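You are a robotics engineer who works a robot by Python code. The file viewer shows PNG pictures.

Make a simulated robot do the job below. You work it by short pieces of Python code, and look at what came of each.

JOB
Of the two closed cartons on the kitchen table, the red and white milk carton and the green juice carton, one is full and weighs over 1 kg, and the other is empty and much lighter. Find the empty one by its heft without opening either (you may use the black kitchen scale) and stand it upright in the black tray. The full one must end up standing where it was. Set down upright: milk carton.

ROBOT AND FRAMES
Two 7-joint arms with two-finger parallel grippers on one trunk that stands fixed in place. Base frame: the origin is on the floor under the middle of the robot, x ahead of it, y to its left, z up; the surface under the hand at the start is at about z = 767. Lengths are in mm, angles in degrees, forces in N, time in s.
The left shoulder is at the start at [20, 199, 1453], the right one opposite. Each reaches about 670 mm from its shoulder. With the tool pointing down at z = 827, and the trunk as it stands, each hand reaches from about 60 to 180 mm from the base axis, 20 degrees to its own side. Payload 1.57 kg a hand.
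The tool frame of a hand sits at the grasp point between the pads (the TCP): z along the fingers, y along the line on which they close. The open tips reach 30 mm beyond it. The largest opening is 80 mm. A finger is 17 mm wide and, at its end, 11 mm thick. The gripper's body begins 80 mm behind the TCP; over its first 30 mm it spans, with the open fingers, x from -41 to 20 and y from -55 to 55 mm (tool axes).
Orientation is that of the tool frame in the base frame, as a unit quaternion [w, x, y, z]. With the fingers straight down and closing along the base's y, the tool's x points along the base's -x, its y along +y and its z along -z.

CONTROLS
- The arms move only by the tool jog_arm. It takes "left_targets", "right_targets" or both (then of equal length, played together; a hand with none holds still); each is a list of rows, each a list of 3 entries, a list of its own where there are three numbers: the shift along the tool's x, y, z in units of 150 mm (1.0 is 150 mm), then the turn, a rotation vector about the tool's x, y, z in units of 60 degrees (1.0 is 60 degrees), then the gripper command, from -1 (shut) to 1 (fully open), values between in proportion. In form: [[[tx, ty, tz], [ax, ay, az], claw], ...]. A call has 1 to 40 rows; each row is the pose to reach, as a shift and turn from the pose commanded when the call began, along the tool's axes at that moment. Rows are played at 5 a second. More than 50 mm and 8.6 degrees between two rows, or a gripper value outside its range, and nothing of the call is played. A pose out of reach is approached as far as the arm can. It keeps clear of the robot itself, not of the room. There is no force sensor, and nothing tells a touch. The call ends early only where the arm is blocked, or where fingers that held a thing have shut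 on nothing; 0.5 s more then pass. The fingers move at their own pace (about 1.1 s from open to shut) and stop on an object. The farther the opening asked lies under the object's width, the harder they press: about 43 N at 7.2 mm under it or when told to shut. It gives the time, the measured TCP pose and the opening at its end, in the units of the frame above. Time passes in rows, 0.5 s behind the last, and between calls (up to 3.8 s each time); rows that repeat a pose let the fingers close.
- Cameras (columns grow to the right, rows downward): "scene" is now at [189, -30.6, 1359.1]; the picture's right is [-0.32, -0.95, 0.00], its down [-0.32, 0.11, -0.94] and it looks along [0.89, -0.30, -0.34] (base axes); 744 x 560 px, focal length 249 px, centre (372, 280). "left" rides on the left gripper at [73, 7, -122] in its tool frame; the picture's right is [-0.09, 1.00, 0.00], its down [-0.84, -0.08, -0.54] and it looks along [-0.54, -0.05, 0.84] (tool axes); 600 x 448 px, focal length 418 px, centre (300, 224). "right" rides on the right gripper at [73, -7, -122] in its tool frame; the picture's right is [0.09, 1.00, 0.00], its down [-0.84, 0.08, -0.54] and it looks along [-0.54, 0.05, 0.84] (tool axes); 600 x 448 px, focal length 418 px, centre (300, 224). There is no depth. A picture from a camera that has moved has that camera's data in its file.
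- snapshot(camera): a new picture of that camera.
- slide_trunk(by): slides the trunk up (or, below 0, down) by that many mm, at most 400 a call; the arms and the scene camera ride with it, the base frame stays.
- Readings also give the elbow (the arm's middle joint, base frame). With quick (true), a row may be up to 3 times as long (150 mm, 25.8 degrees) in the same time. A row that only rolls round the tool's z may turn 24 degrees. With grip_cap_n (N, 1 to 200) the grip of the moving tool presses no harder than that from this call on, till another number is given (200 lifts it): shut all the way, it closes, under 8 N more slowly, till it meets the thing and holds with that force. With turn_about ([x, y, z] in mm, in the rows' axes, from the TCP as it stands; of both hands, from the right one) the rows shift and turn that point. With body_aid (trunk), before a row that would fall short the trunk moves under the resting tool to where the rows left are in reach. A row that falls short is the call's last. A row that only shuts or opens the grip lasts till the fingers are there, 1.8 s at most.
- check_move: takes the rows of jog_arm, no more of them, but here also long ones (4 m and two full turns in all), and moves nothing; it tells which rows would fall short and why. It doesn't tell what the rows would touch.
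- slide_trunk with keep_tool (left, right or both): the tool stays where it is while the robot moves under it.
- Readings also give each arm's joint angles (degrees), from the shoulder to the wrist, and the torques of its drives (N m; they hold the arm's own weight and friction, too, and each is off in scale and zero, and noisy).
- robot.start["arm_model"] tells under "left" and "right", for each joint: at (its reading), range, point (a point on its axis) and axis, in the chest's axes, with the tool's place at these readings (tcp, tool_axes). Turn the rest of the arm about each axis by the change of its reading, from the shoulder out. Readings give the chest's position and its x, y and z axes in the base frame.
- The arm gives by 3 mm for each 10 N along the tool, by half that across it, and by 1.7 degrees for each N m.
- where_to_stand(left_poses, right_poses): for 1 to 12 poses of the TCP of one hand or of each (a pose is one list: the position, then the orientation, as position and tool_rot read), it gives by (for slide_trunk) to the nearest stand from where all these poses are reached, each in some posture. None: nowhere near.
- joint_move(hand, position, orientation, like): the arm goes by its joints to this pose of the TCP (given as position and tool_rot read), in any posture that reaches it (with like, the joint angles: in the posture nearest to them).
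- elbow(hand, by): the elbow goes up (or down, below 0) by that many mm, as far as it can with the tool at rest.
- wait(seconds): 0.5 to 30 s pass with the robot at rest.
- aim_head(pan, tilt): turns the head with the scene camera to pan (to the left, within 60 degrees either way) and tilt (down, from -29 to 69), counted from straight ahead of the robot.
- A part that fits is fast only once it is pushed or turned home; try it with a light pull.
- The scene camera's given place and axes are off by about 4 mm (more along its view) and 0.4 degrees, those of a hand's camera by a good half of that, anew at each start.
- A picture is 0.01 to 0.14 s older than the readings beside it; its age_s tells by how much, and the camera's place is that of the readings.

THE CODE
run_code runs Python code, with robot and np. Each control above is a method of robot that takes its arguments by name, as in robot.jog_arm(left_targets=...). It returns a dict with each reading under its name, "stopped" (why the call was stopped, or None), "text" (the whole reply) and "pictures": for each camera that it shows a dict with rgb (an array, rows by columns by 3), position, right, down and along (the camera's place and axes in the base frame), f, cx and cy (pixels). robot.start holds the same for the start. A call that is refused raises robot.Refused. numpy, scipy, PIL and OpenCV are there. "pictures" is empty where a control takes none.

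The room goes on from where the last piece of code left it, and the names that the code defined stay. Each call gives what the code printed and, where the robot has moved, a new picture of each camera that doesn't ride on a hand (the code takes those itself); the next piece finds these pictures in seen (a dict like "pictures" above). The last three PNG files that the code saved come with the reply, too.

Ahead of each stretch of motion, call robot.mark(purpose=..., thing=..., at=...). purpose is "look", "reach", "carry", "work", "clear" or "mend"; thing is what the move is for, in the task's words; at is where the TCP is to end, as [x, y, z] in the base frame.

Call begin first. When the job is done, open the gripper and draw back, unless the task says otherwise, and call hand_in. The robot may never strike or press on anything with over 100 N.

Request:
begin()

```text
The code runs in /workdir/runs/start0.
t: 0.0
left_position: [242.0, -11.5, 1164.9]
left_tool_rot: [0.001, 0.0, 1.0, 0.0]
left_gripper_width: 79.7
left_joint angles: [46.8, 4.3, -67.4, 107.3, 50.0, -115.2, 84.8]
left_joint torques: [6.39, -1.85, 3.21, 1.98, -0.02, -0.01, -0.07]
left_elbow: [200.8, 194.5, 1296.3]
right_position: [217.4, -271.2, 1157.1]
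right_tool_rot: [-0.001, -0.001, 1.0, 0.0]
right_gripper_width: 80.0
right_joint angles: [-2.1, 57.3, -7.9, 134.0, 59.1, -105.4, 41.3]
right_joint torques: [3.6, 4.61, 3.32, 2.27, 0.01, 0.01, -0.07]
right_elbow: [41.7, -398.2, 1319.6]
trunk travel left (down, up): [-828.0, 412.0]
chest position: [0.5, 0.7, 1453.1]
chest axes: [[1.0, 0.0, 0.0], [0.0, 1.0, 0.0], [0.0, 0.0, 1.0]]
head pan, tilt: [-18.9, 20.1]
at 0 s; pictures: scene
```

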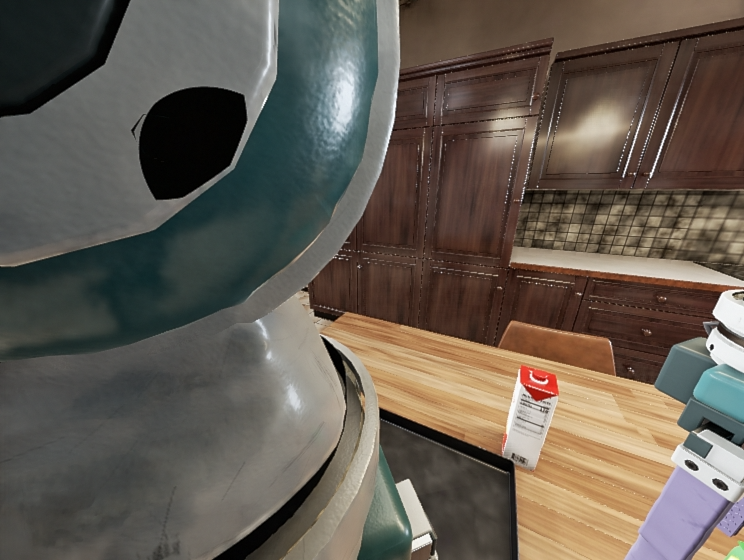

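```python
from PIL import Image
import json
print(robot.start.keys())
print(robot.start['arm_model'])
def save(p,name,scale=1):
    im=Image.fromarray(np.asarray(p['rgb']).astype(np.uint8))
    if scale!=1: im=im.resize((int(im.width*scale),int(im.height*scale)),Image.LANCZOS)
    im.save(name)
L0=robot.snapshot(camera='left'); R0=robot.snapshot(camera='right')
print(L0['text'])
pL0=L0['pictures']['left']; pR0=R0['pictures']['right']
save(pL0,'l0.png',1.5); save(pR0,'r0.png',1.5)
pS0=robot.start['pictures']['scene']
for p in (pL0,pR0,pS0): print({k:v for k,v in p.items() if k!='rgb'})
```

```text
dict_keys(['stopped', 'text', 't', 'left_position', 'left_tool_rot', 'left_gripper_width', 'left_joint angles', 'left_joint torques', 'left_elbow', 'right_position', 'right_tool_rot', 'right_gripper_width', 'right_joint angles', 'right_joint torques', 'right_elbow', 'trunk travel left (down, up)', 'chest position', 'chest axes', 'head pan, tilt', 'pictures', 'arm_model'])
{'left': {'at': [46.85, 4.27, -67.43, 107.3, 49.96, -115.17, 84.75], 'range': [[-66.0, 170.0], [-23.0, 147.0], [-147.0, 147.0], [2.0, 144.0], [-164.0, 164.0], [-115.0, 115.0], [-172.0, 172.0]], 'point': [[20.0, 137.8, 0.0], [20.0, 198.9, 0.0], [72.2, 204.3, -48.9], [202.2, 192.6, -157.0], [228.7, 123.6, -142.2], [241.0, -11.7, -78.4], [241.0, -11.7, -133.4]], 'axis': [[0.0, -1.0, 0.0], [0.684, 0.0, 0.7295], [-0.7275, -0.0745, 0.6821], [-0.6107, -0.3828, -0.6932], [-0.0823, 0.9013, -0.4253], [-0.9958, -0.0911, -0.0004], [-0.0004, 0.0, 1.0]], 'slides': [False, False, False, False, False, False, False], 'tcp': [241.1, -11.7, -288.4], 'tool_axes': [[-1.0, 0.0004, -0.0004], [0.0004, 1.0, 0.0], [0.0004, 0.0, -1.0]]}, 'right': {'at': [-2.14, 57.28, -7.94, 133.99, 59.07, -105.39, 41.35], 'range': [[-66.0, 170.0], [-23.0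, 147.0], [-147.0, 147.0], [2.0, 144.0], [-164.0, 164.0], [-115.0, 115.0], [-172.0, 172.0]], 'point': [[20.0, -137.8, 0.0], [20.0, -198.9, 0.0], [18.5, -259.3, -38.8], [41.0, -398.2, -133.2], [109.6, -367.6, -127.5], [218.2, -271.8, -87.7], [218.2, -271.9, -142.7]], 'axis': [[0.0, -1.0, 0.0], [-0.9993, 0.0, 0.0374], [-0.0202, -0.8413, -0.5402], [0.1693, -0.5354, 0.8275], [0.723, 0.638, 0.265], [0.6616, -0.7499, 0.0006], [0.0001, -0.0008, -1.0]], 'slides': [False, False, False, False, False, False, False], 'tcp': [218.2, -272.0, -297.7], 'tool_axes': [[-1.0, -0.0012, -0.0001], [-0.0012, 1.0, -0.0008], [0.0001, -0.0008, -1.0]]}}
taken
{'position': array([ 169. ,   -5.2, 1287.3]), 'right': array([9.200e-02, 9.957e-01, 3.000e-04]), 'down': array([ 0.837 , -0.0775,  0.5418]), 'along': array([ 0.5395, -0.0496, -0.8405]), 'f': 417.7, 'cx': 300.0, 'cy': 224.0, 'age_s': 0.016}
{'position': array([ 147.4, -278.3, 1278.2]), 'right': array([-9.260e-02,  9.957e-01, -5.000e-04]), 'down': array([0.8364, 0.0781, 0.5426]), 'along': array([ 0.5403,  0.0498, -0.84  ]), 'f': 417.7, 'cx': 300.0, 'cy': 224.0, 'age_s': 0.037}
{'position': array([ 189. ,  -30.6, 1359.1]), 'right': array([-0.3247, -0.9458,  0.    ]), 'down': array([-0.3243,  0.1113, -0.9394]), 'along': array([ 0.8885, -0.305 , -0.3429]), 'f': 249.3, 'cx': 372.0, 'cy': 280.0, 'age_s': 0.045}
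at 0 s; pictures: l0.png, r0.png
```

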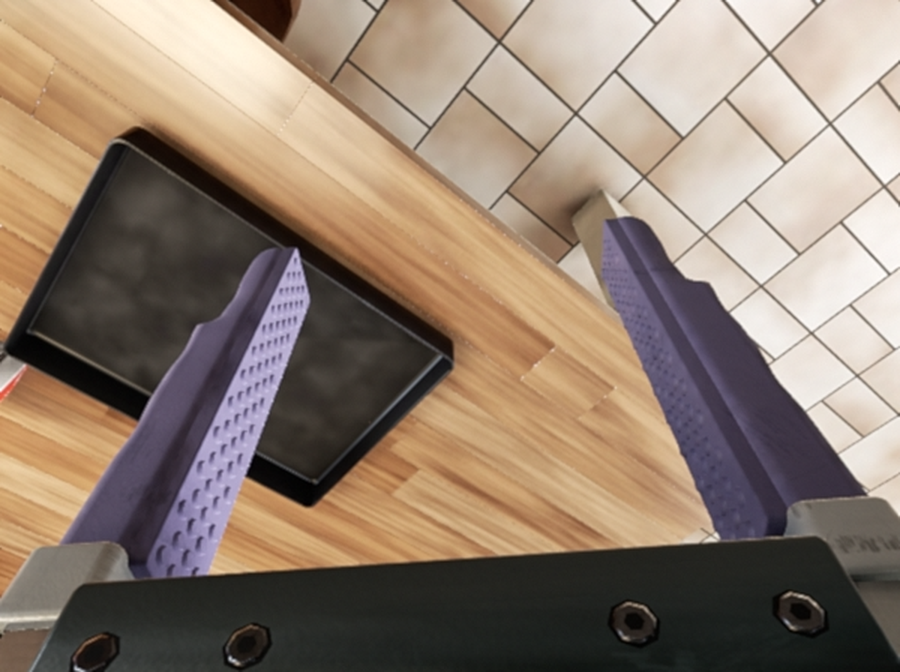

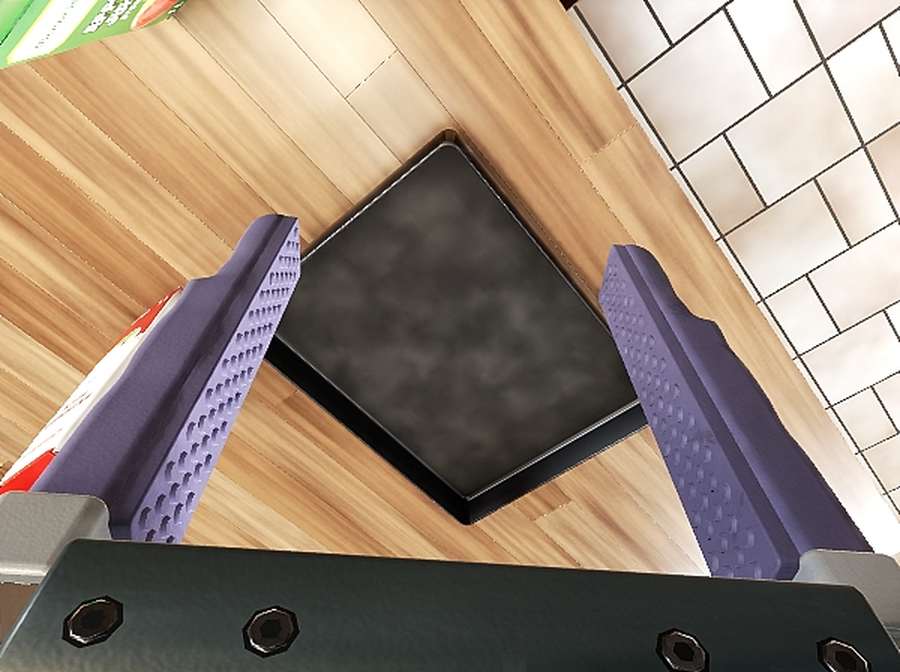

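```python
def ray(p,u,v):
    d=np.array(p['along'])+np.array(p['right'])*(u-p['cx'])/p['f']+np.array(p['down'])*(v-p['cy'])/p['f']
    return np.array(p['position'],float),d/np.linalg.norm(d)
def onz(p,u,v,z=767):
    o,d=ray(p,u,v); return o+d*(z-o[2])/d[2]
def proj(p,X):
    d=np.array(X,float)-p['position']; a=d@p['along']
    return np.array([p['cx']+p['f']*(d@p['right'])/a,p['cy']+p['f']*(d@p['down'])/a])
np.set_printoptions(precision=2,suppress=True,linewidth=160)
for uv in [(130,128),(453,345),(312,505),(5,350)]: print('L tray',onz(pL0,uv[0]/1.5,uv[1]/1.5,785))
for uv in [(450,130),(468,523)]: print('R tray',onz(pR0,uv[0]/1.5,uv[1]/1.5,785))
print('milk',onz(pS0,535,469),onz(pS0,510,462),onz(pS0,501,455))
print('juice',onz(pR0,175/1.5,15/1.5))
robot.mark(purpose='look',thing='the two cartons',at=[217,-271,1157])
r=robot.aim_head(pan=-50,tilt=45)
print(r['text'])
pS1=r['pictures']['scene'] if r['pictures'] else robot.snapshot(camera='scene')['pictures']['scene']
save(pS1,'s1.png',2)
```

```text
L tray [ 274.65 -267.25  785.  ]
L tray [501.95 -32.91 785.  ]
L tray [ 707.88 -214.83  785.  ]
L tray [ 467.77 -465.01  785.  ]
R tray [ 275.88 -266.62  785.  ]
R tray [ 720.03 -204.32  785.  ]
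milk [ 430.5  -501.45  767.  ] [ 460.68 -460.73  767.  ] [ 480.13 -453.72  767.  ]
juice [ 217.11 -473.69  767.  ]
t: 1.0
left_position: [242.0, -11.5, 1164.9]
left_tool_rot: [0.001, 0.0, 1.0, 0.0]
left_gripper_width: 79.7
left_joint angles: [46.8, 4.3, -67.4, 107.3, 50.0, -115.2, 84.8]
left_joint torques: [6.27, -1.91, 3.2, 2.0, -0.01, -0.02, -0.06]
left_elbow: [200.8, 194.5, 1296.3]
right_position: [217.4, -271.2, 1157.1]
right_tool_rot: [-0.001, -0.001, 1.0, 0.0]
right_gripper_width: 80.0
right_joint angles: [-2.1, 57.3, -7.9, 134.0, 59.1, -105.4, 41.3]
right_joint torques: [3.52, 4.51, 3.4, 2.3, 0.03, 0.01, -0.06]
right_elbow: [41.7, -398.2, 1319.6]
trunk travel left (down, up): [-828.0, 412.0]
chest position: [0.5, 0.7, 1453.1]
chest axes: [[1.0, 0.0, 0.0], [0.0, 1.0, 0.0], [0.0, 0.0, 1.0]]
head pan, tilt: [-18.9, 20.1]
cut short: leg 1
at 1 s; pictures: scene, s1.png
```

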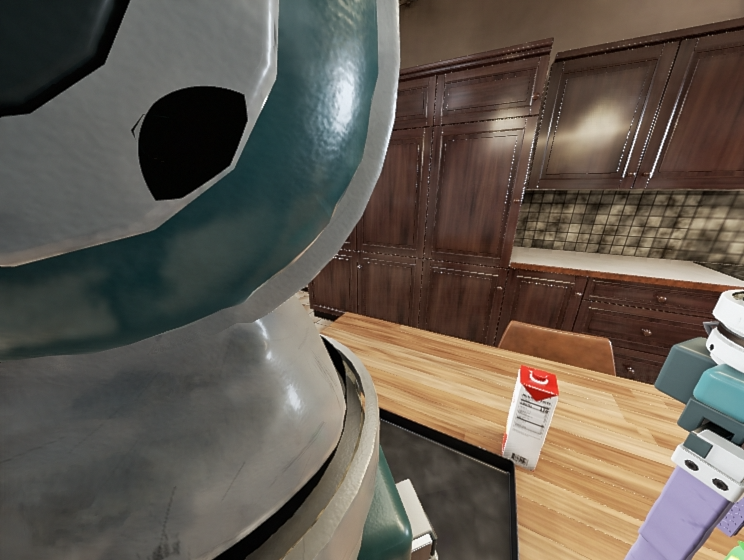

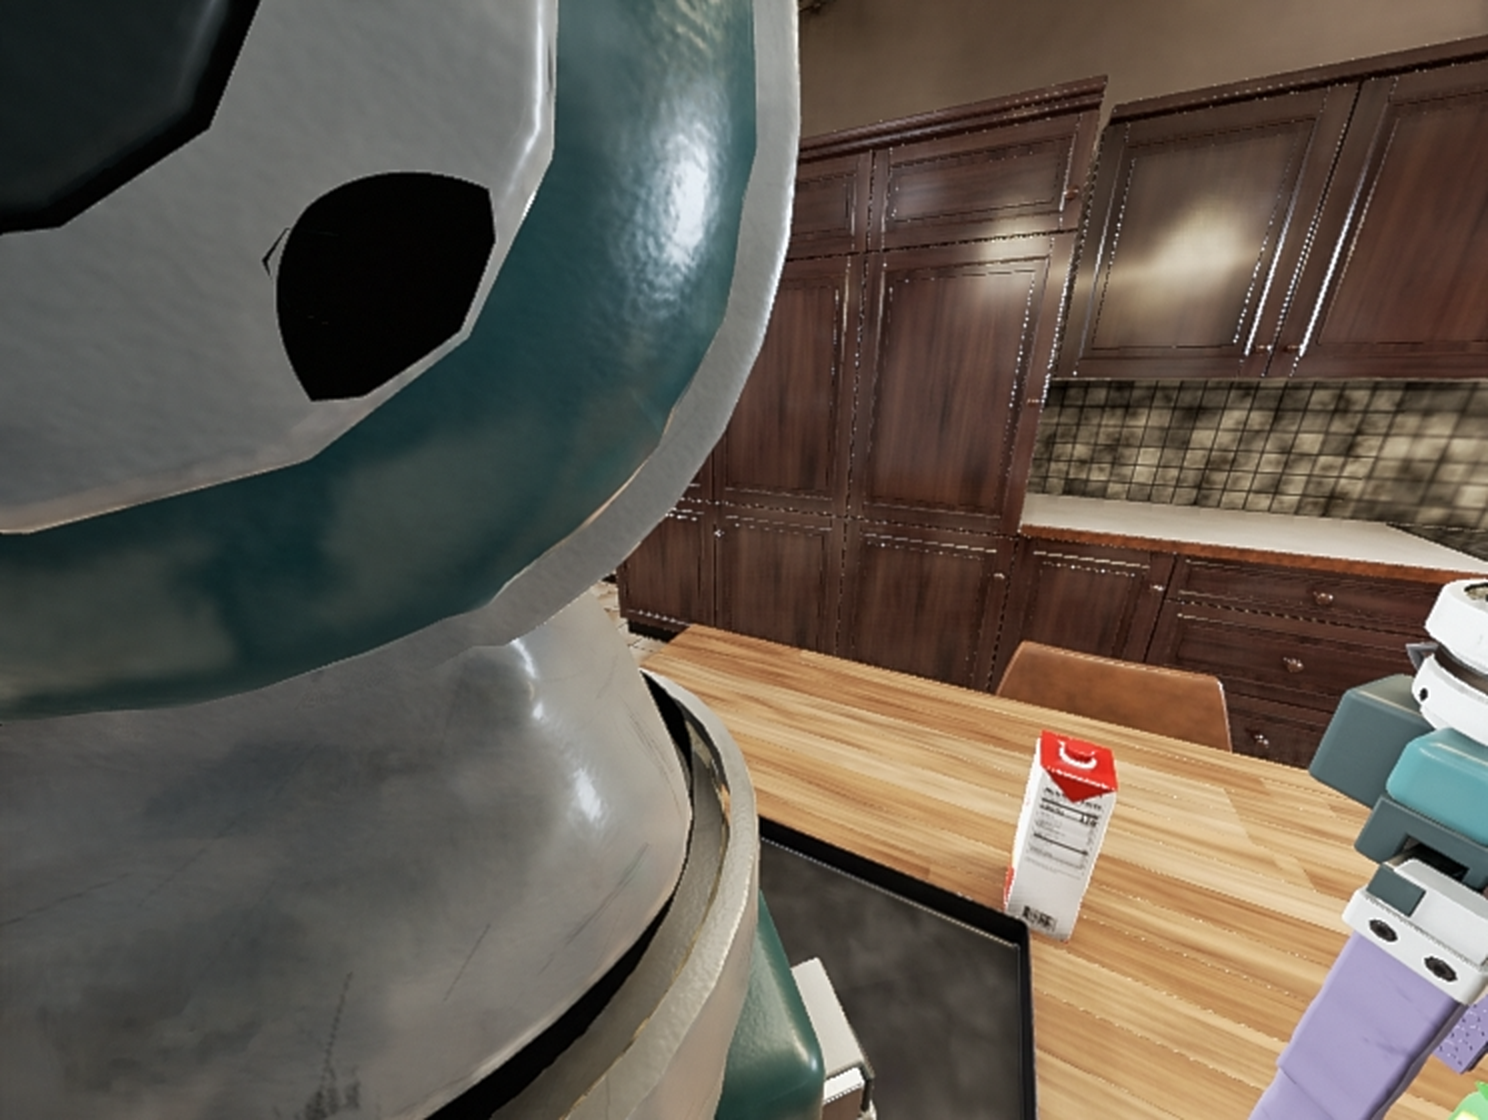

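```python
from scipy.spatial.transform import Rotation as Rot, Slerp
print(r['stopped'])
def q2R(q): return Rot.from_quat([q[1],q[2],q[3],q[0]])
def R2q(R):
    q=R.as_quat(); return [float(q[3]),float(q[0]),float(q[1]),float(q[2])]
cmd={h:(np.array(robot.start[h+'_position'],float),q2R(robot.start[h+'_tool_rot'])) for h in('left','right')}
def rows_from(h,poses):
    p0,R0=cmd[h]; out=[]
    for p,R,g in poses:
        out.append([(R0.inv().apply(np.array(p)-p0)/150).tolist(),(np.degrees((R0.inv()*R).as_rotvec())/60).tolist(),float(g)])
    return out
def line(p0,R0,p1,R1,g0,g1=None,step=35,ang=7,n=None,ease=True):
    p0=np.array(p0,float);p1=np.array(p1,float)
    if g1 is None:g1=g0
    k=1.5 if ease else 1
    if n is None: n=max(1,int(np.ceil(k*max(np.linalg.norm(p1-p0)/step,np.degrees((R0.inv()*R1).magnitude())/ang))))
    rv=(R0.inv()*R1).as_rotvec(); out=[]
    for i in range(1,n+1):
        s=i/n
        if ease: s=s*s*(3-2*s)
        out.append((p0+(p1-p0)*s,R0*Rot.from_rotvec(rv*s),g0+(g1-g0)*s))
    return out
P=line(*cmd['left'],[235,210,1150],cmd['left'][1],1,step=42)
c=robot.check_move(left_targets=rows_from('left',P)); print(c['text'])
```

```text
None
left hand would fall short: row 2, 3, 4, 5, 6, 7, 8 (row 2: the arm would meet the robot's body; short by 16.0 mm and 0.0 degrees; another posture of the arm reaches the last pose; with body_aid the robot looks for a place from which the rows are in reach)
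at 1 s; pictures: scene
```

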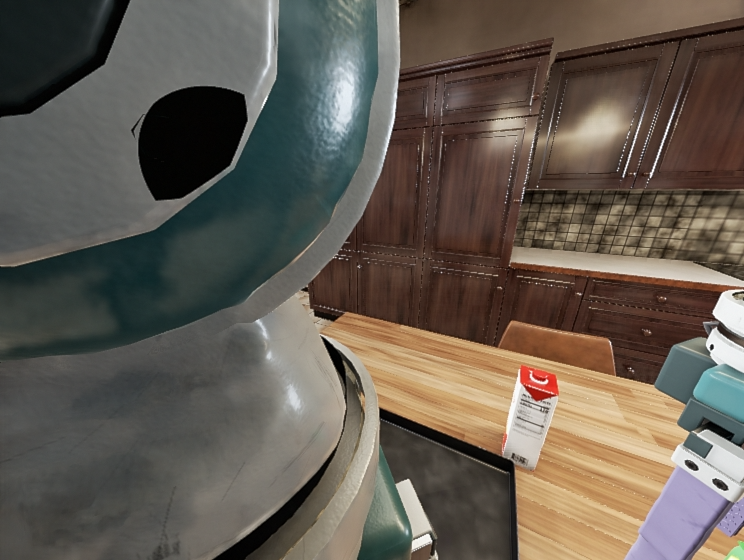

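```python
for tgt in ([300,200,1100],[280,150,1080],[300,100,1100],[270,200,1050],[242,0,1080],[300,-11,1140],[260,230,1080]):
    P=line(*cmd['left'],tgt,cmd['left'][1],1,step=42)
    c=robot.check_move(left_targets=rows_from('left',P)); print(tgt,c['text'])
```

```text
[300, 200, 1100] every row is in reach
[280, 150, 1080] every row is in reach
[300, 100, 1100] every row is in reach
[270, 200, 1050] every row is in reach
[242, 0, 1080] every row is in reach
[300, -11, 1140] every row is in reach
[260, 230, 1080] every row is in reach
at 1 s; pictures: scene
```

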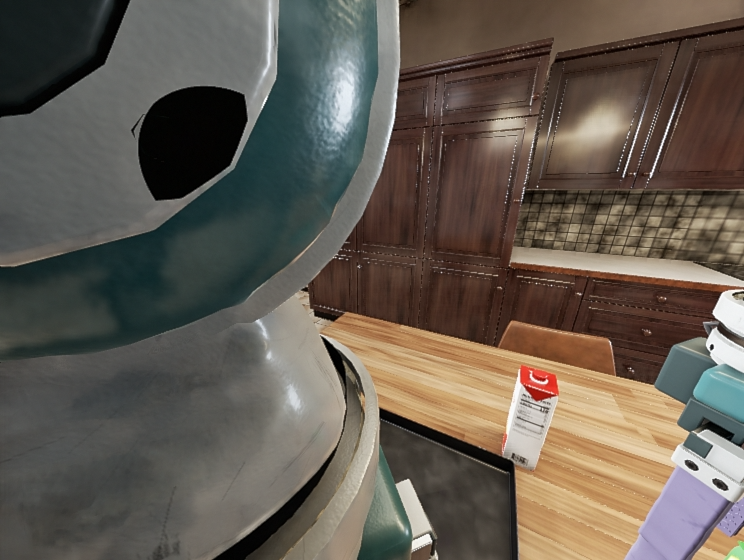

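```python
def go(h,P,**kw):
    r=robot.jog_arm(**{h+'_targets':rows_from(h,P)},**kw)
    if r['stopped'] is None and 'short' not in r['text']:
        cmd[h]=(np.array(P[-1][0],float),P[-1][1])
    else:
        print('!!',r['stopped']); print(r['text'])
        cmd[h]=(np.array(r[h+'_position'],float),q2R(r[h+'_tool_rot']))
    return r
robot.mark(purpose='look',thing='the two cartons (left arm out of the head camera\'s view)',at=[260,230,1080])
r=go('left',line(*cmd['left'],[260,230,1080],cmd['left'][1],1,step=42))
print(r['text'])
r=robot.aim_head(pan=-50,tilt=42)
print(r['text'])
pS1=robot.snapshot(camera='scene')['pictures']['scene']
save(pS1,'s1.png',2)
```

```text
t: 3.4
left_position: [260.5, 229.0, 1079.5]
left_tool_rot: [0.001, 0.0, 1.0, -0.001]
left_gripper_width: 79.7
left_joint angles: [44.3, 60.0, -76.0, 115.0, 58.6, -76.1, 56.1]
left_joint torques: [5.1, 3.48, 3.63, 1.62, -0.12, -0.09, -0.03]
left_elbow: [124.0, 392.3, 1357.1]
right_position: [217.4, -271.2, 1157.1]
right_tool_rot: [-0.001, -0.001, 1.0, 0.0]
right_gripper_width: 80.0
right_joint angles: [-2.1, 57.3, -7.9, 134.0, 59.1, -105.4, 41.4]
right_joint torques: [3.89, 4.45, 3.34, 2.33, 0.01, 0.0, -0.07]
right_elbow: [41.7, -398.2, 1319.6]
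left joints allow a turn about the tool's z of: [240.0, -120.0]
trunk travel left (down, up): [-828.0, 412.0]
chest position: [0.5, 0.7, 1453.1]
chest axes: [[1.0, 0.0, 0.0], [0.0, 1.0, 0.0], [0.0, 0.0, 1.0]]
head pan, tilt: [-18.9, 20.1]
t: 4.8
left_position: [260.4, 229.0, 1079.6]
left_tool_rot: [0.001, 0.0, 1.0, 0.0]
left_gripper_width: 79.7
left_joint angles: [44.4, 60.0, -76.0, 115.1, 58.5, -76.1, 56.2]
left_joint torques: [5.17, 2.9, 3.66, 1.38, -0.03, -0.02, -0.07]
left_elbow: [124.0, 392.3, 1357.1]
right_position: [217.4, -271.2, 1157.1]
right_tool_rot: [-0.001, -0.001, 1.0, 0.0]
right_gripper_width: 80.0
right_joint angles: [-2.1, 57.3, -7.9, 134.0, 59.1, -105.4, 41.4]
right_joint torques: [3.54, 4.62, 3.4, 2.32, 0.02, 0.01, -0.07]
right_elbow: [41.7, -398.2, 1319.6]
trunk travel left (down, up): [-828.0, 412.0]
chest position: [0.5, 0.7, 1453.1]
chest axes: [[1.0, 0.0, 0.0], [0.0, 1.0, 0.0], [0.0, 0.0, 1.0]]
head pan, tilt: [-49.9, 42.0]
at 5 s; pictures: scene, s1.png
```

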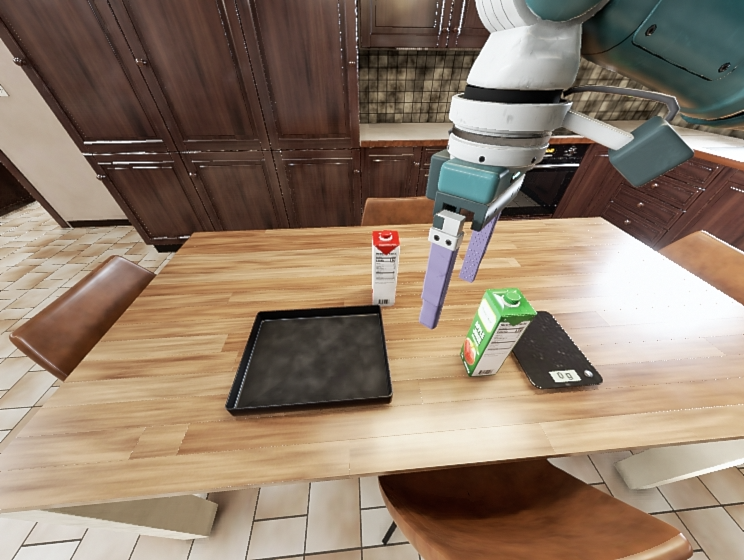

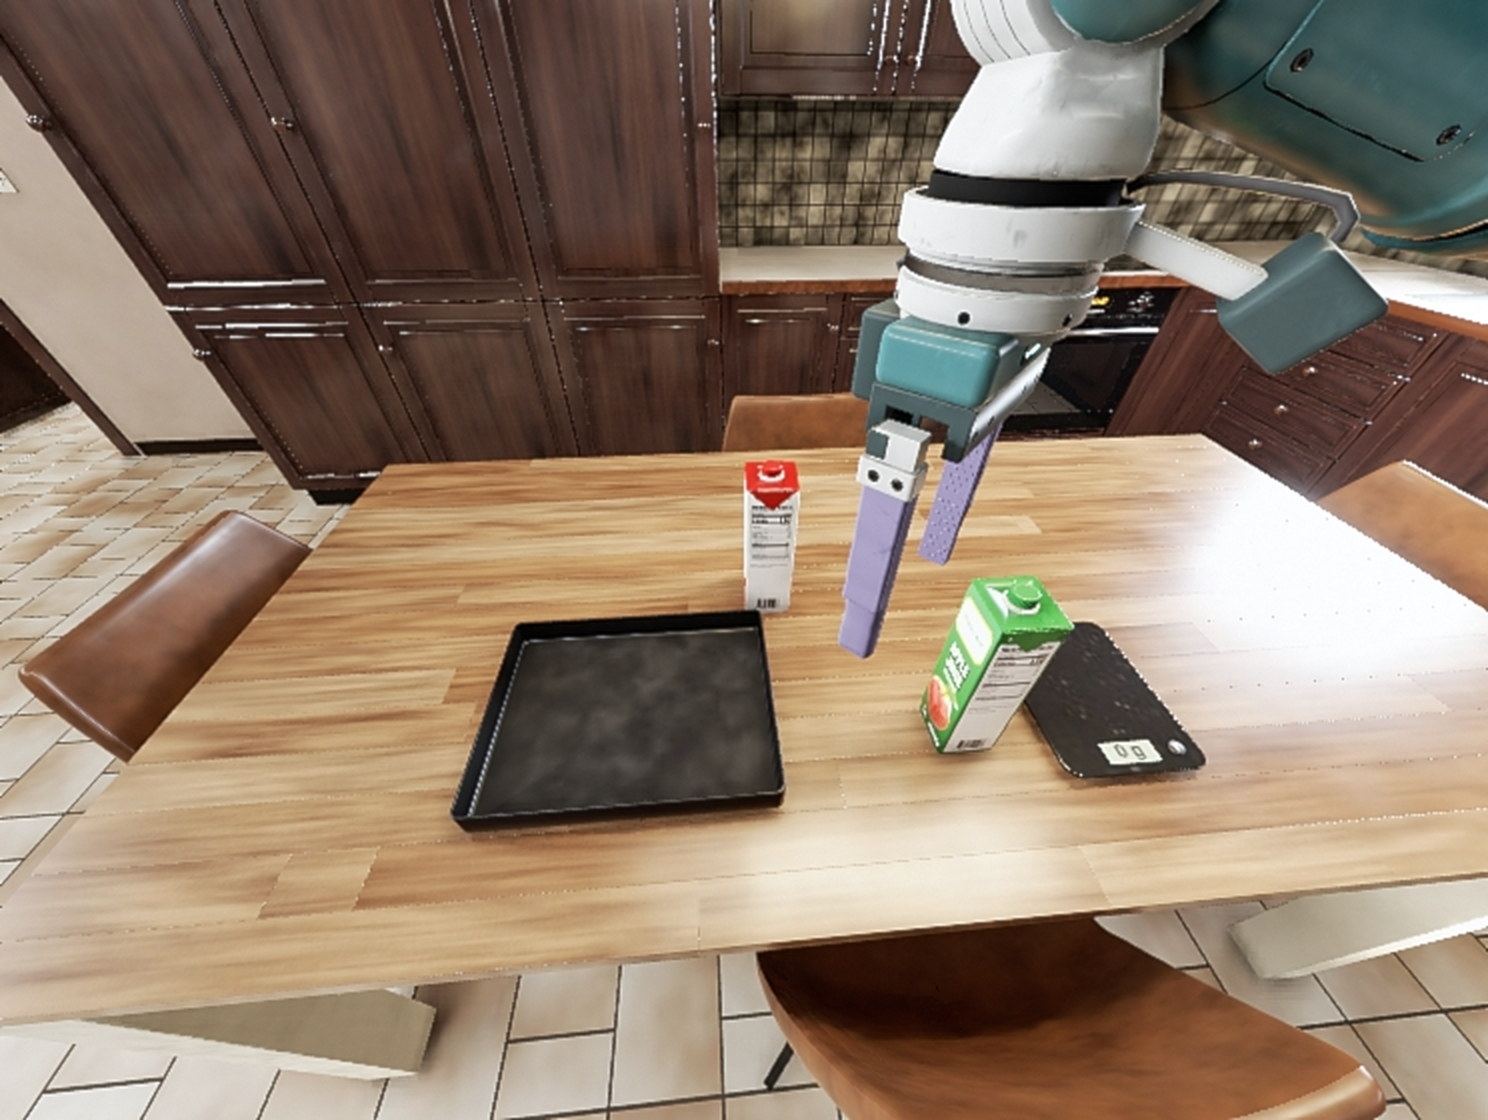

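```python
from PIL import ImageDraw
def crop(p,box,name,s=8,pts=None,lines=None,grid=10):
    im=Image.fromarray(np.asarray(p['rgb']).astype(np.uint8)).crop(box)
    im=im.resize((im.width*s,im.height*s),Image.BICUBIC); d=ImageDraw.Draw(im)
    for x in range((box[0]//grid+1)*grid,box[2],grid):
        d.line([((x-box[0])*s,0),((x-box[0])*s,8)],fill='blue'); d.text(((x-box[0])*s+2,8),str(x),fill='blue')
    for y in range((box[1]//grid+1)*grid,box[3],grid):
        d.line([(0,(y-box[1])*s),(8,(y-box[1])*s)],fill='blue'); d.text((10,(y-box[1])*s-4),str(y),fill='blue')
    for a,b in (lines or []):
        d.line([((a[0]-box[0])*s,(a[1]-box[1])*s),((b[0]-box[0])*s,(b[1]-box[1])*s)],fill='cyan')
    im.save(name)
def avg(cam,n=6):
    ps=[robot.snapshot(camera=cam)['pictures'][cam] for _ in range(n)]
    p=dict(ps[-1]); p['rgb']=np.mean([np.asarray(x['rgb'],float) for x in ps],0); return p
pS1=avg('scene')
print({k:v for k,v in pS1.items() if k!='rgb'})
crop(pS1,(345,220,425,320),'m.png',10)
crop(pS1,(445,275,555,390),'j.png',9)
crop(pS0,(485,355,575,480),'m0.png',8)
```

```text
{'position': array([ 154.3,  -64.7, 1324.3]), 'right': array([-0.77, -0.64,  0.  ]), 'down': array([-0.43,  0.51, -0.74]), 'along': array([ 0.48, -0.57, -0.67]), 'f': 249.3, 'cx': 372.0, 'cy': 280.0, 'age_s': 0.036}
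at 5 s; pictures: m.png, j.png, m0.png
```

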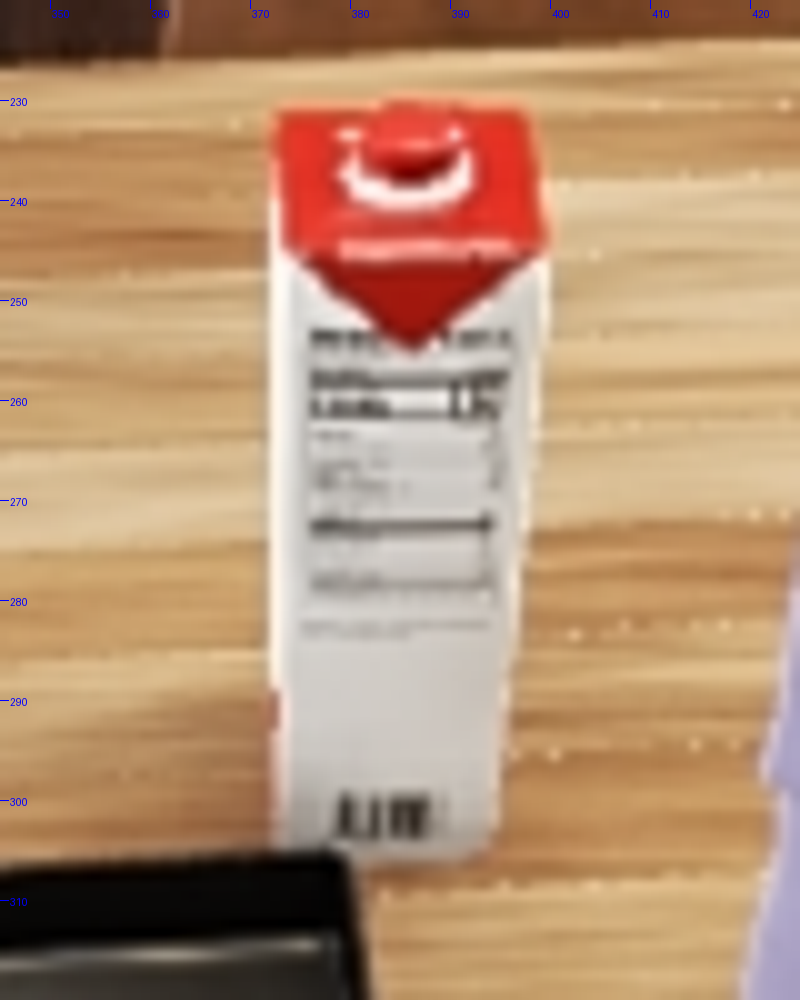

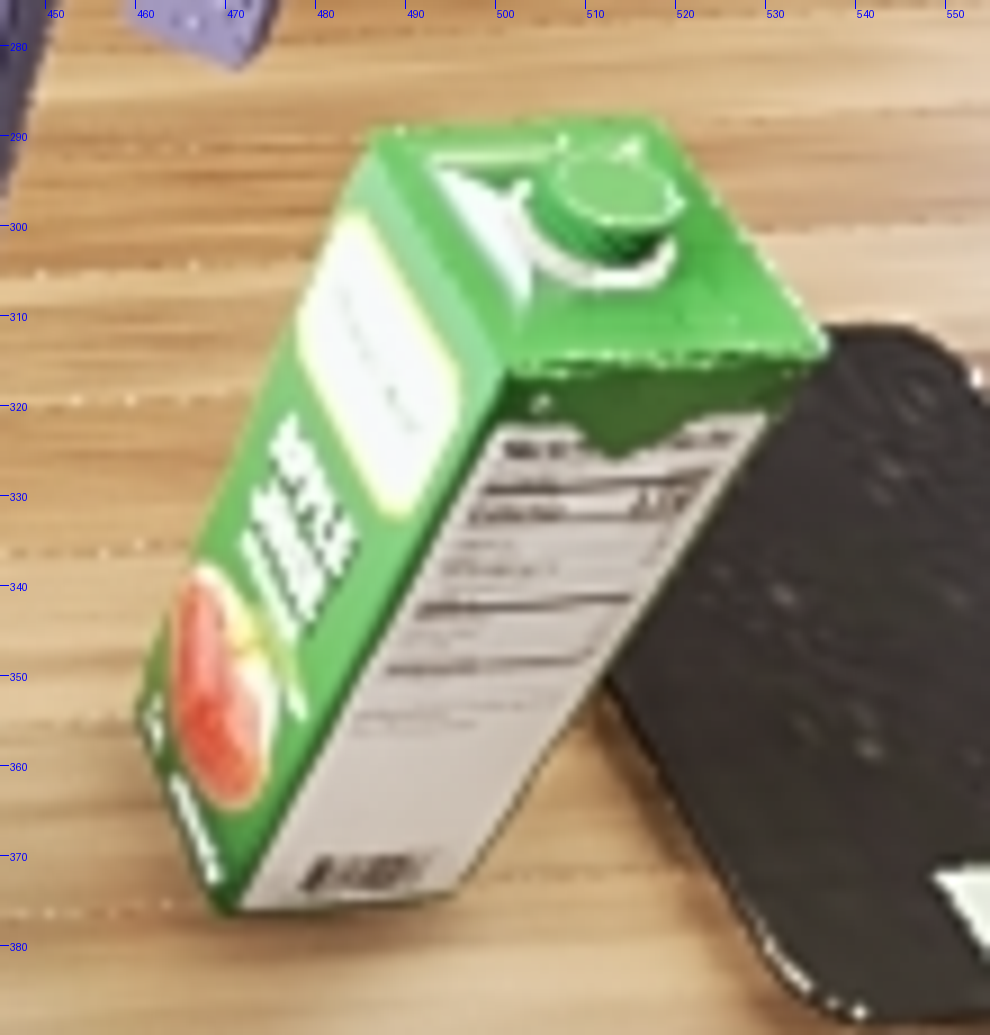

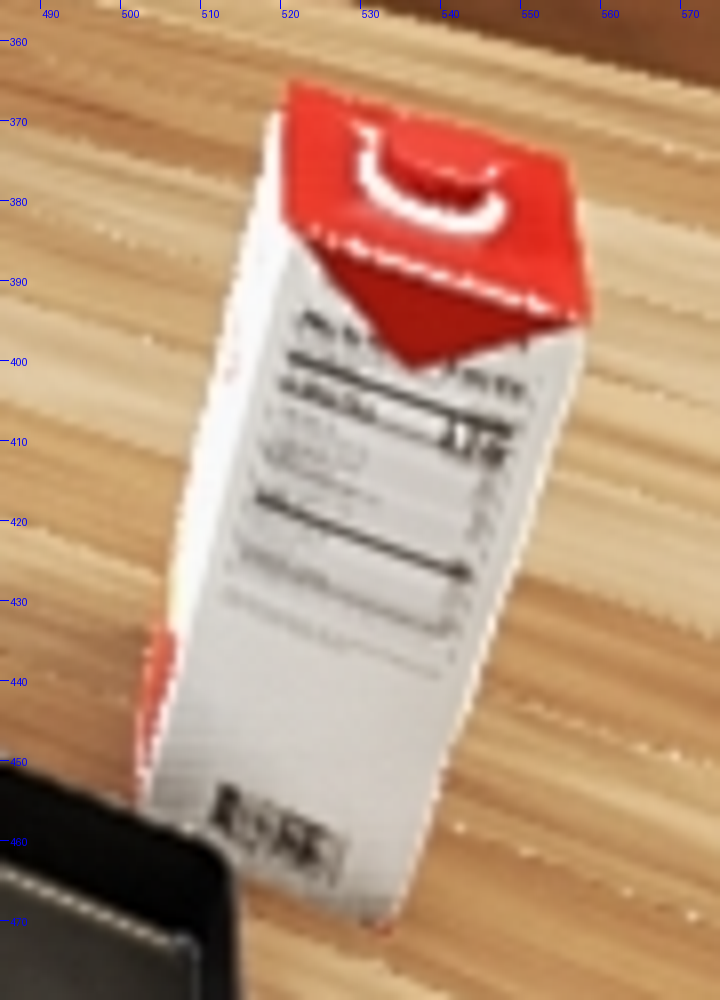

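```python
from scipy.optimize import least_squares
def corner(b,sa,sb,top,z0=767):
    x,y,yaw,Ld,W,H=b[:6]; a=np.array([np.cos(np.radians(yaw)),np.sin(np.radians(yaw)),0]); l=np.array([-a[1],a[0],0])
    return np.array([x,y,z0+H*top])+a*sa*Ld/2+l*sb*W/2   # sa +1 far, sb +1 left
def fit(obs,x0):
    f=lambda b:np.concatenate([proj(p,corner(b,*k))-np.array(uv) for p,k,uv in obs])
    s=least_squares(f,x0); print(s.x,'rms',np.sqrt(np.mean(s.fun**2))); return s.x
oJ=[(pS1,(1,1,1),(486,289)),(pS1,(1,-1,1),(518.5,287.7)),(pS1,(-1,-1,1),(537.5,314)),(pS1,(-1,1,1),(501,316.3)),(pS1,(-1,1,0),(470.5,376.7)),(pS1,(-1,-1,0),(495.7,374.7)),(pS1,(1,1,0),(459.8,354.5))]
oM=[(pS1,(1,1,1),(372.3,231)),(pS1,(1,-1,1),(398,230.7)),(pS1,(-1,-1,1),(400,245)),(pS1,(-1,1,1),(372.7,245.3)),(pS1,(-1,-1,0),(394.5,305.7)),(pS1,(-1,1,0),(372.7,306)),
 (pS0,(1,1,1),(520.3,364.7)),(pS0,(1,-1,1),(556,374.7)),(pS0,(-1,-1,1),(559.3,395.3)),(pS0,(-1,1,1),(520,382.7)),(pS0,(-1,-1,0),(534,471)),(pS0,(-1,1,0),(502.7,457))]
bJ=fit(oJ,[180,-490,-50,90,60,200]); bM=fit(oM,[480,-500,-50,70,70,200])
def boxlines(p,b,z0=767):
    Ls=[]
    cs=[(1,1),(1,-1),(-1,-1),(-1,1)]
    for i in range(4):
        a,c=cs[i],cs[(i+1)%4]
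        for t in(0,1): Ls.append((proj(p,corner(b,*a,t,z0)),proj(p,corner(b,*c,t,z0))))
        Ls.append((proj(p,corner(b,*a,0,z0)),proj(p,corner(b,*a,1,z0))))
    return Ls
crop(pR0,(0,0,600,448),'r0.png',2,lines=boxlines(pR0,bJ)+boxlines(pR0,bM),grid=50)
for uv in [(226,408),(393,396),(380,305),(258,311.5)]: print('tray',onz(pS1,*uv,790))
for uv in [(537,390),(604,384),(548,311)]: print('scale',onz(pS1,*uv,780))
for uv in [(0,513),(380,474),(744,436)]: print('edge',onz(pS1,*uv,767))
crop(pS1,(210,290,410,430),'t.png',5)
```

```text
[ 161.75 -470.24  -44.92   64.33   64.64  220.91] rms 0.7864119866213282
[ 473.5  -497.77  -48.7    65.25   65.69  217.43] rms 0.3624557801418822
tray [512.96 -28.27 790.  ]
tray [ 266.75 -267.09  790.  ]
tray [ 449.45 -451.02  790.  ]
tray [ 696.21 -211.17  790.  ]
scale [  35.36 -484.4   780.  ]
scale [ -75.33 -595.14  780.  ]
scale [  72.06 -750.41  780.  ]
edge [651.76 291.3  767.  ]
edge [ 207.31 -149.9   767.  ]
edge [-303.95 -658.85  767.  ]
at 5 s; pictures: r0.png, t.png
```

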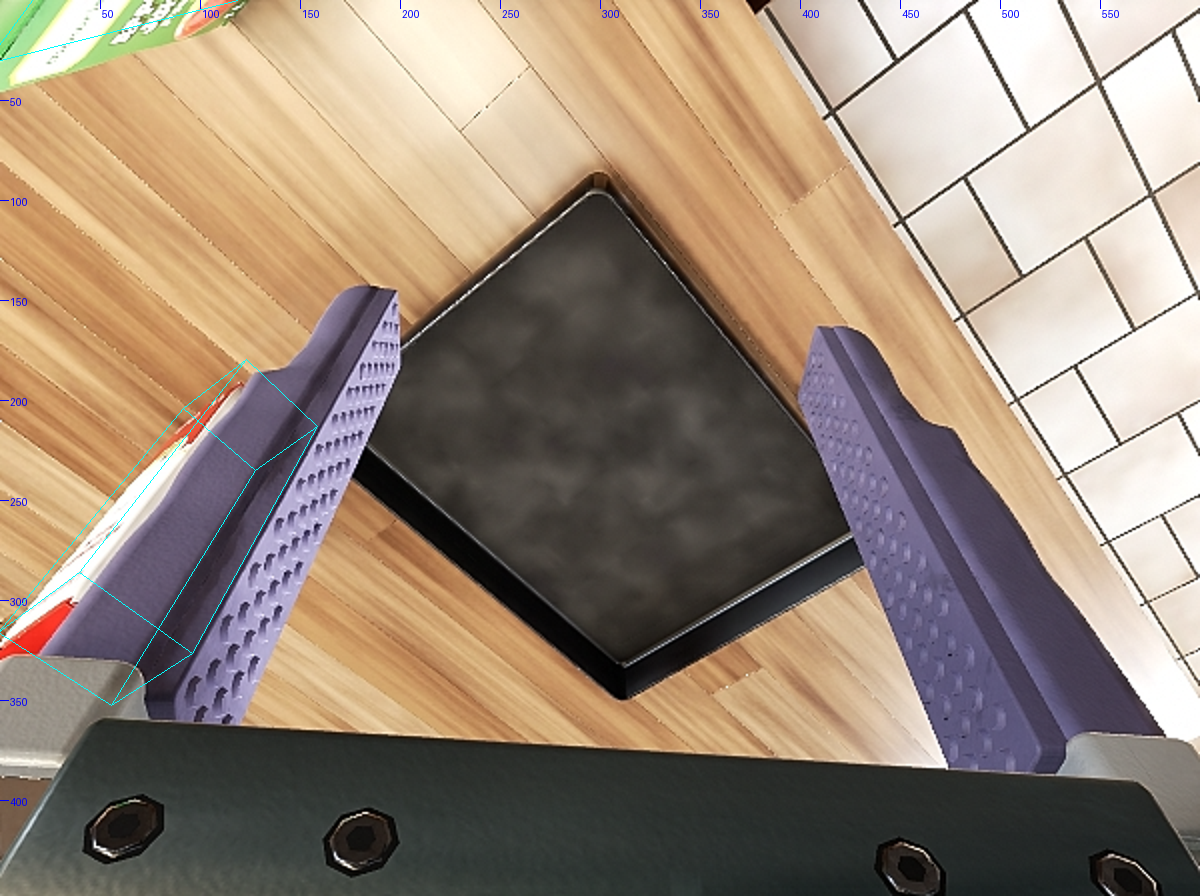

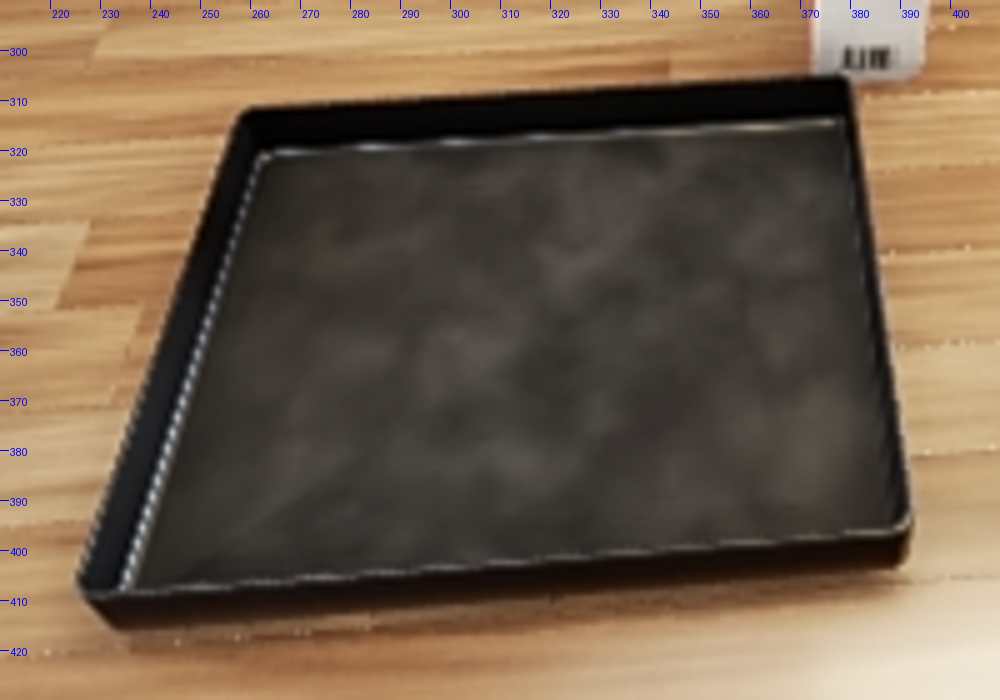

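```python
def Ryp(yaw,p):
    a,b=np.radians(yaw),np.radians(p)
    z=np.array([np.cos(b)*np.cos(a),np.cos(b)*np.sin(a),-np.sin(b)]); y=np.array([-np.sin(a),np.cos(a),0])
    return Rot.from_matrix(np.c_[np.cross(y,z),y,z])
a=np.array([np.cos(np.radians(-48.7)),np.sin(np.radians(-48.7)),0])
for pitch in (20,30,40):
    G=np.array([480,-498,925.]); Rg=Ryp(-48.7,pitch)
    poses=[list(map(float,G-120*a+[0,0,30]))+R2q(Rg),list(map(float,G))+R2q(Rg),list(map(float,G+[0,0,60]))+R2q(Rg),[478,-250,928]+R2q(Ryp(-25,pitch))]
    print(pitch,robot.where_to_stand(right_poses=poses)['text'])
```

```text
20 by: -400.0
30 by: -400.0
40 by: -300.0
at 5 s; pictures: scene
```

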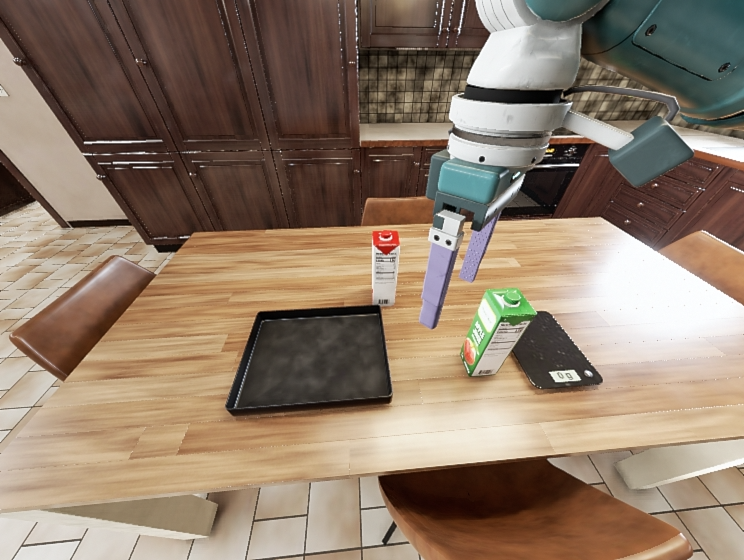

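```python
for by in (-200,-240,-280):
  for pitch in (30,40):
    up=np.array([0,0,-by]); G=np.array([480,-498,935.])+up; Rg=Ryp(-48.7,pitch)
    P=[(G-120*a+[0,0,30],Rg,1),(G,Rg,1),(G+[0,0,60],Rg,1),(np.array([478,-250,995])+up,Ryp(-25,pitch),1),(np.array([478,-250,938])+up,Ryp(-25,pitch),1),(np.array([378,-205,1000])+up,Ryp(-25,pitch),1)]
    print(by,pitch,robot.check_move(right_targets=rows_from('right',P))['text'])
AM=robot.start['arm_model']
def fk(h,q,chest):
    m=AM[h]; R=Rot.identity(); t=np.zeros(3); pts=[];axs=[]
    for i in range(7):
        p=np.array(m['point'][i]); ax=np.array(m['axis'][i]); ax=ax/np.linalg.norm(ax)
        pts.append(R.apply(p)+t+chest); axs.append(R.apply(ax))
        Ri=Rot.from_rotvec(ax*np.radians(q[i]-m['at'][i]))
        t=R.apply(p-Ri.apply(p))+t; R=R*Ri
    return R.apply(m['tcp'])+t+chest,np.array(pts),np.array(axs)
print(fk('left',r['left_joint angles'],np.array(r['chest position']))[0],r['left_position'])
```

```text
-200 30 every row is in reach
-200 40 every row is in reach
-240 30 every row is in reach
-240 40 every row is in reach
-280 30 every row is in reach
-280 40 every row is in reach
[ 260.57  230.98 1080.35] [260.4, 229.0, 1079.6]
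at 5 s; pictures: scene
```

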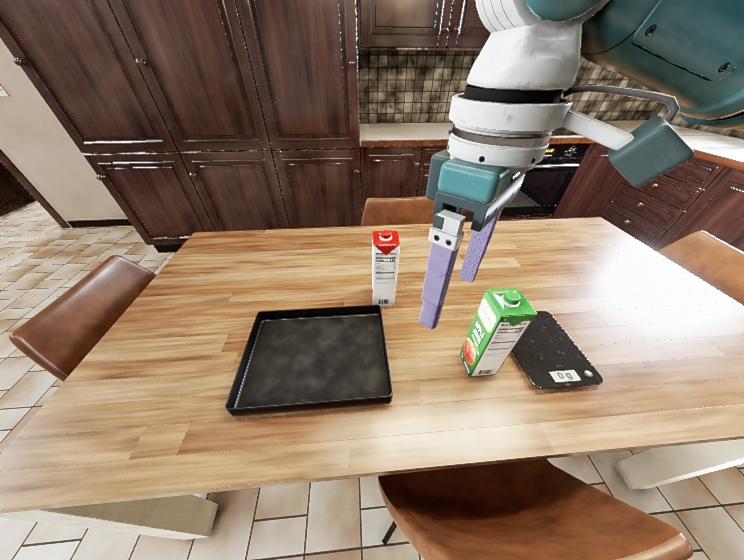

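```python
pL1=robot.snapshot(camera='left')['pictures']['left']; save(pL1,'l1.png')
```

```text
at 5 s; pictures: l1.png
```

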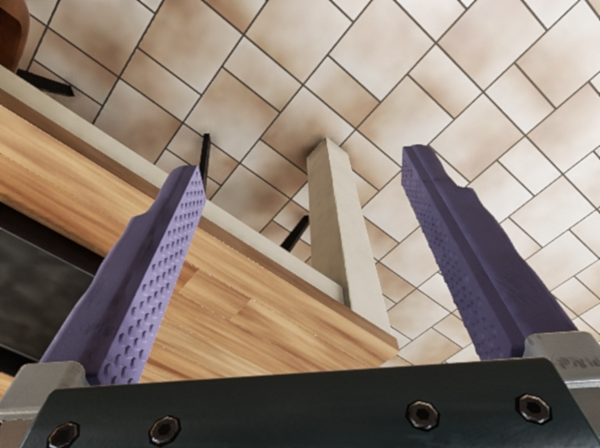

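```python
robot.mark(purpose='reach',thing='milk carton',at=[478,-497,935])
r=robot.slide_trunk(by=-220); print(r['text'])
for h in('left','right'): cmd[h]=(np.array(r[h+'_position'],float),q2R(r[h+'_tool_rot']))
pS2=avg('scene',3); pR2=avg('right',3)
crop(pS2,(0,0,744,560),'s2.png',2,lines=boxlines(pS2,bJ)+boxlines(pS2,bM),grid=50)
crop(pR2,(0,0,600,448),'r2.png',2,lines=boxlines(pR2,bM),grid=50)
```

```text
t: 8.0
left_position: [259.5, 230.5, 859.7]
left_tool_rot: [0.001, 0.0, 1.0, 0.0]
left_gripper_width: 79.7
left_joint angles: [43.8, 59.9, -75.3, 115.0, 58.4, -76.4, 56.0]
left_joint torques: [4.78, 2.51, 3.46, 1.09, -0.11, 0.05, -0.1]
left_elbow: [124.1, 393.9, 1136.6]
right_position: [218.6, -271.9, 935.4]
right_tool_rot: [-0.001, -0.001, 1.0, -0.001]
right_gripper_width: 80.0
right_joint angles: [-2.2, 57.3, -7.8, 134.1, 59.2, -105.5, 41.4]
right_joint torques: [4.09, 4.17, 3.14, 2.07, -0.07, 0.09, -0.1]
right_elbow: [41.1, -400.0, 1100.1]
trunk travel left (down, up): [-608.0, 632.0]
chest position: [-0.4, 0.2, 1233.9]
chest axes: [[1.0, 0.0, 0.0], [0.0, 1.0, 0.0], [0.0, 0.0, 1.0]]
head pan, tilt: [-49.9, 42.0]
at 8 s; pictures: scene, s2.png, r2.png
```

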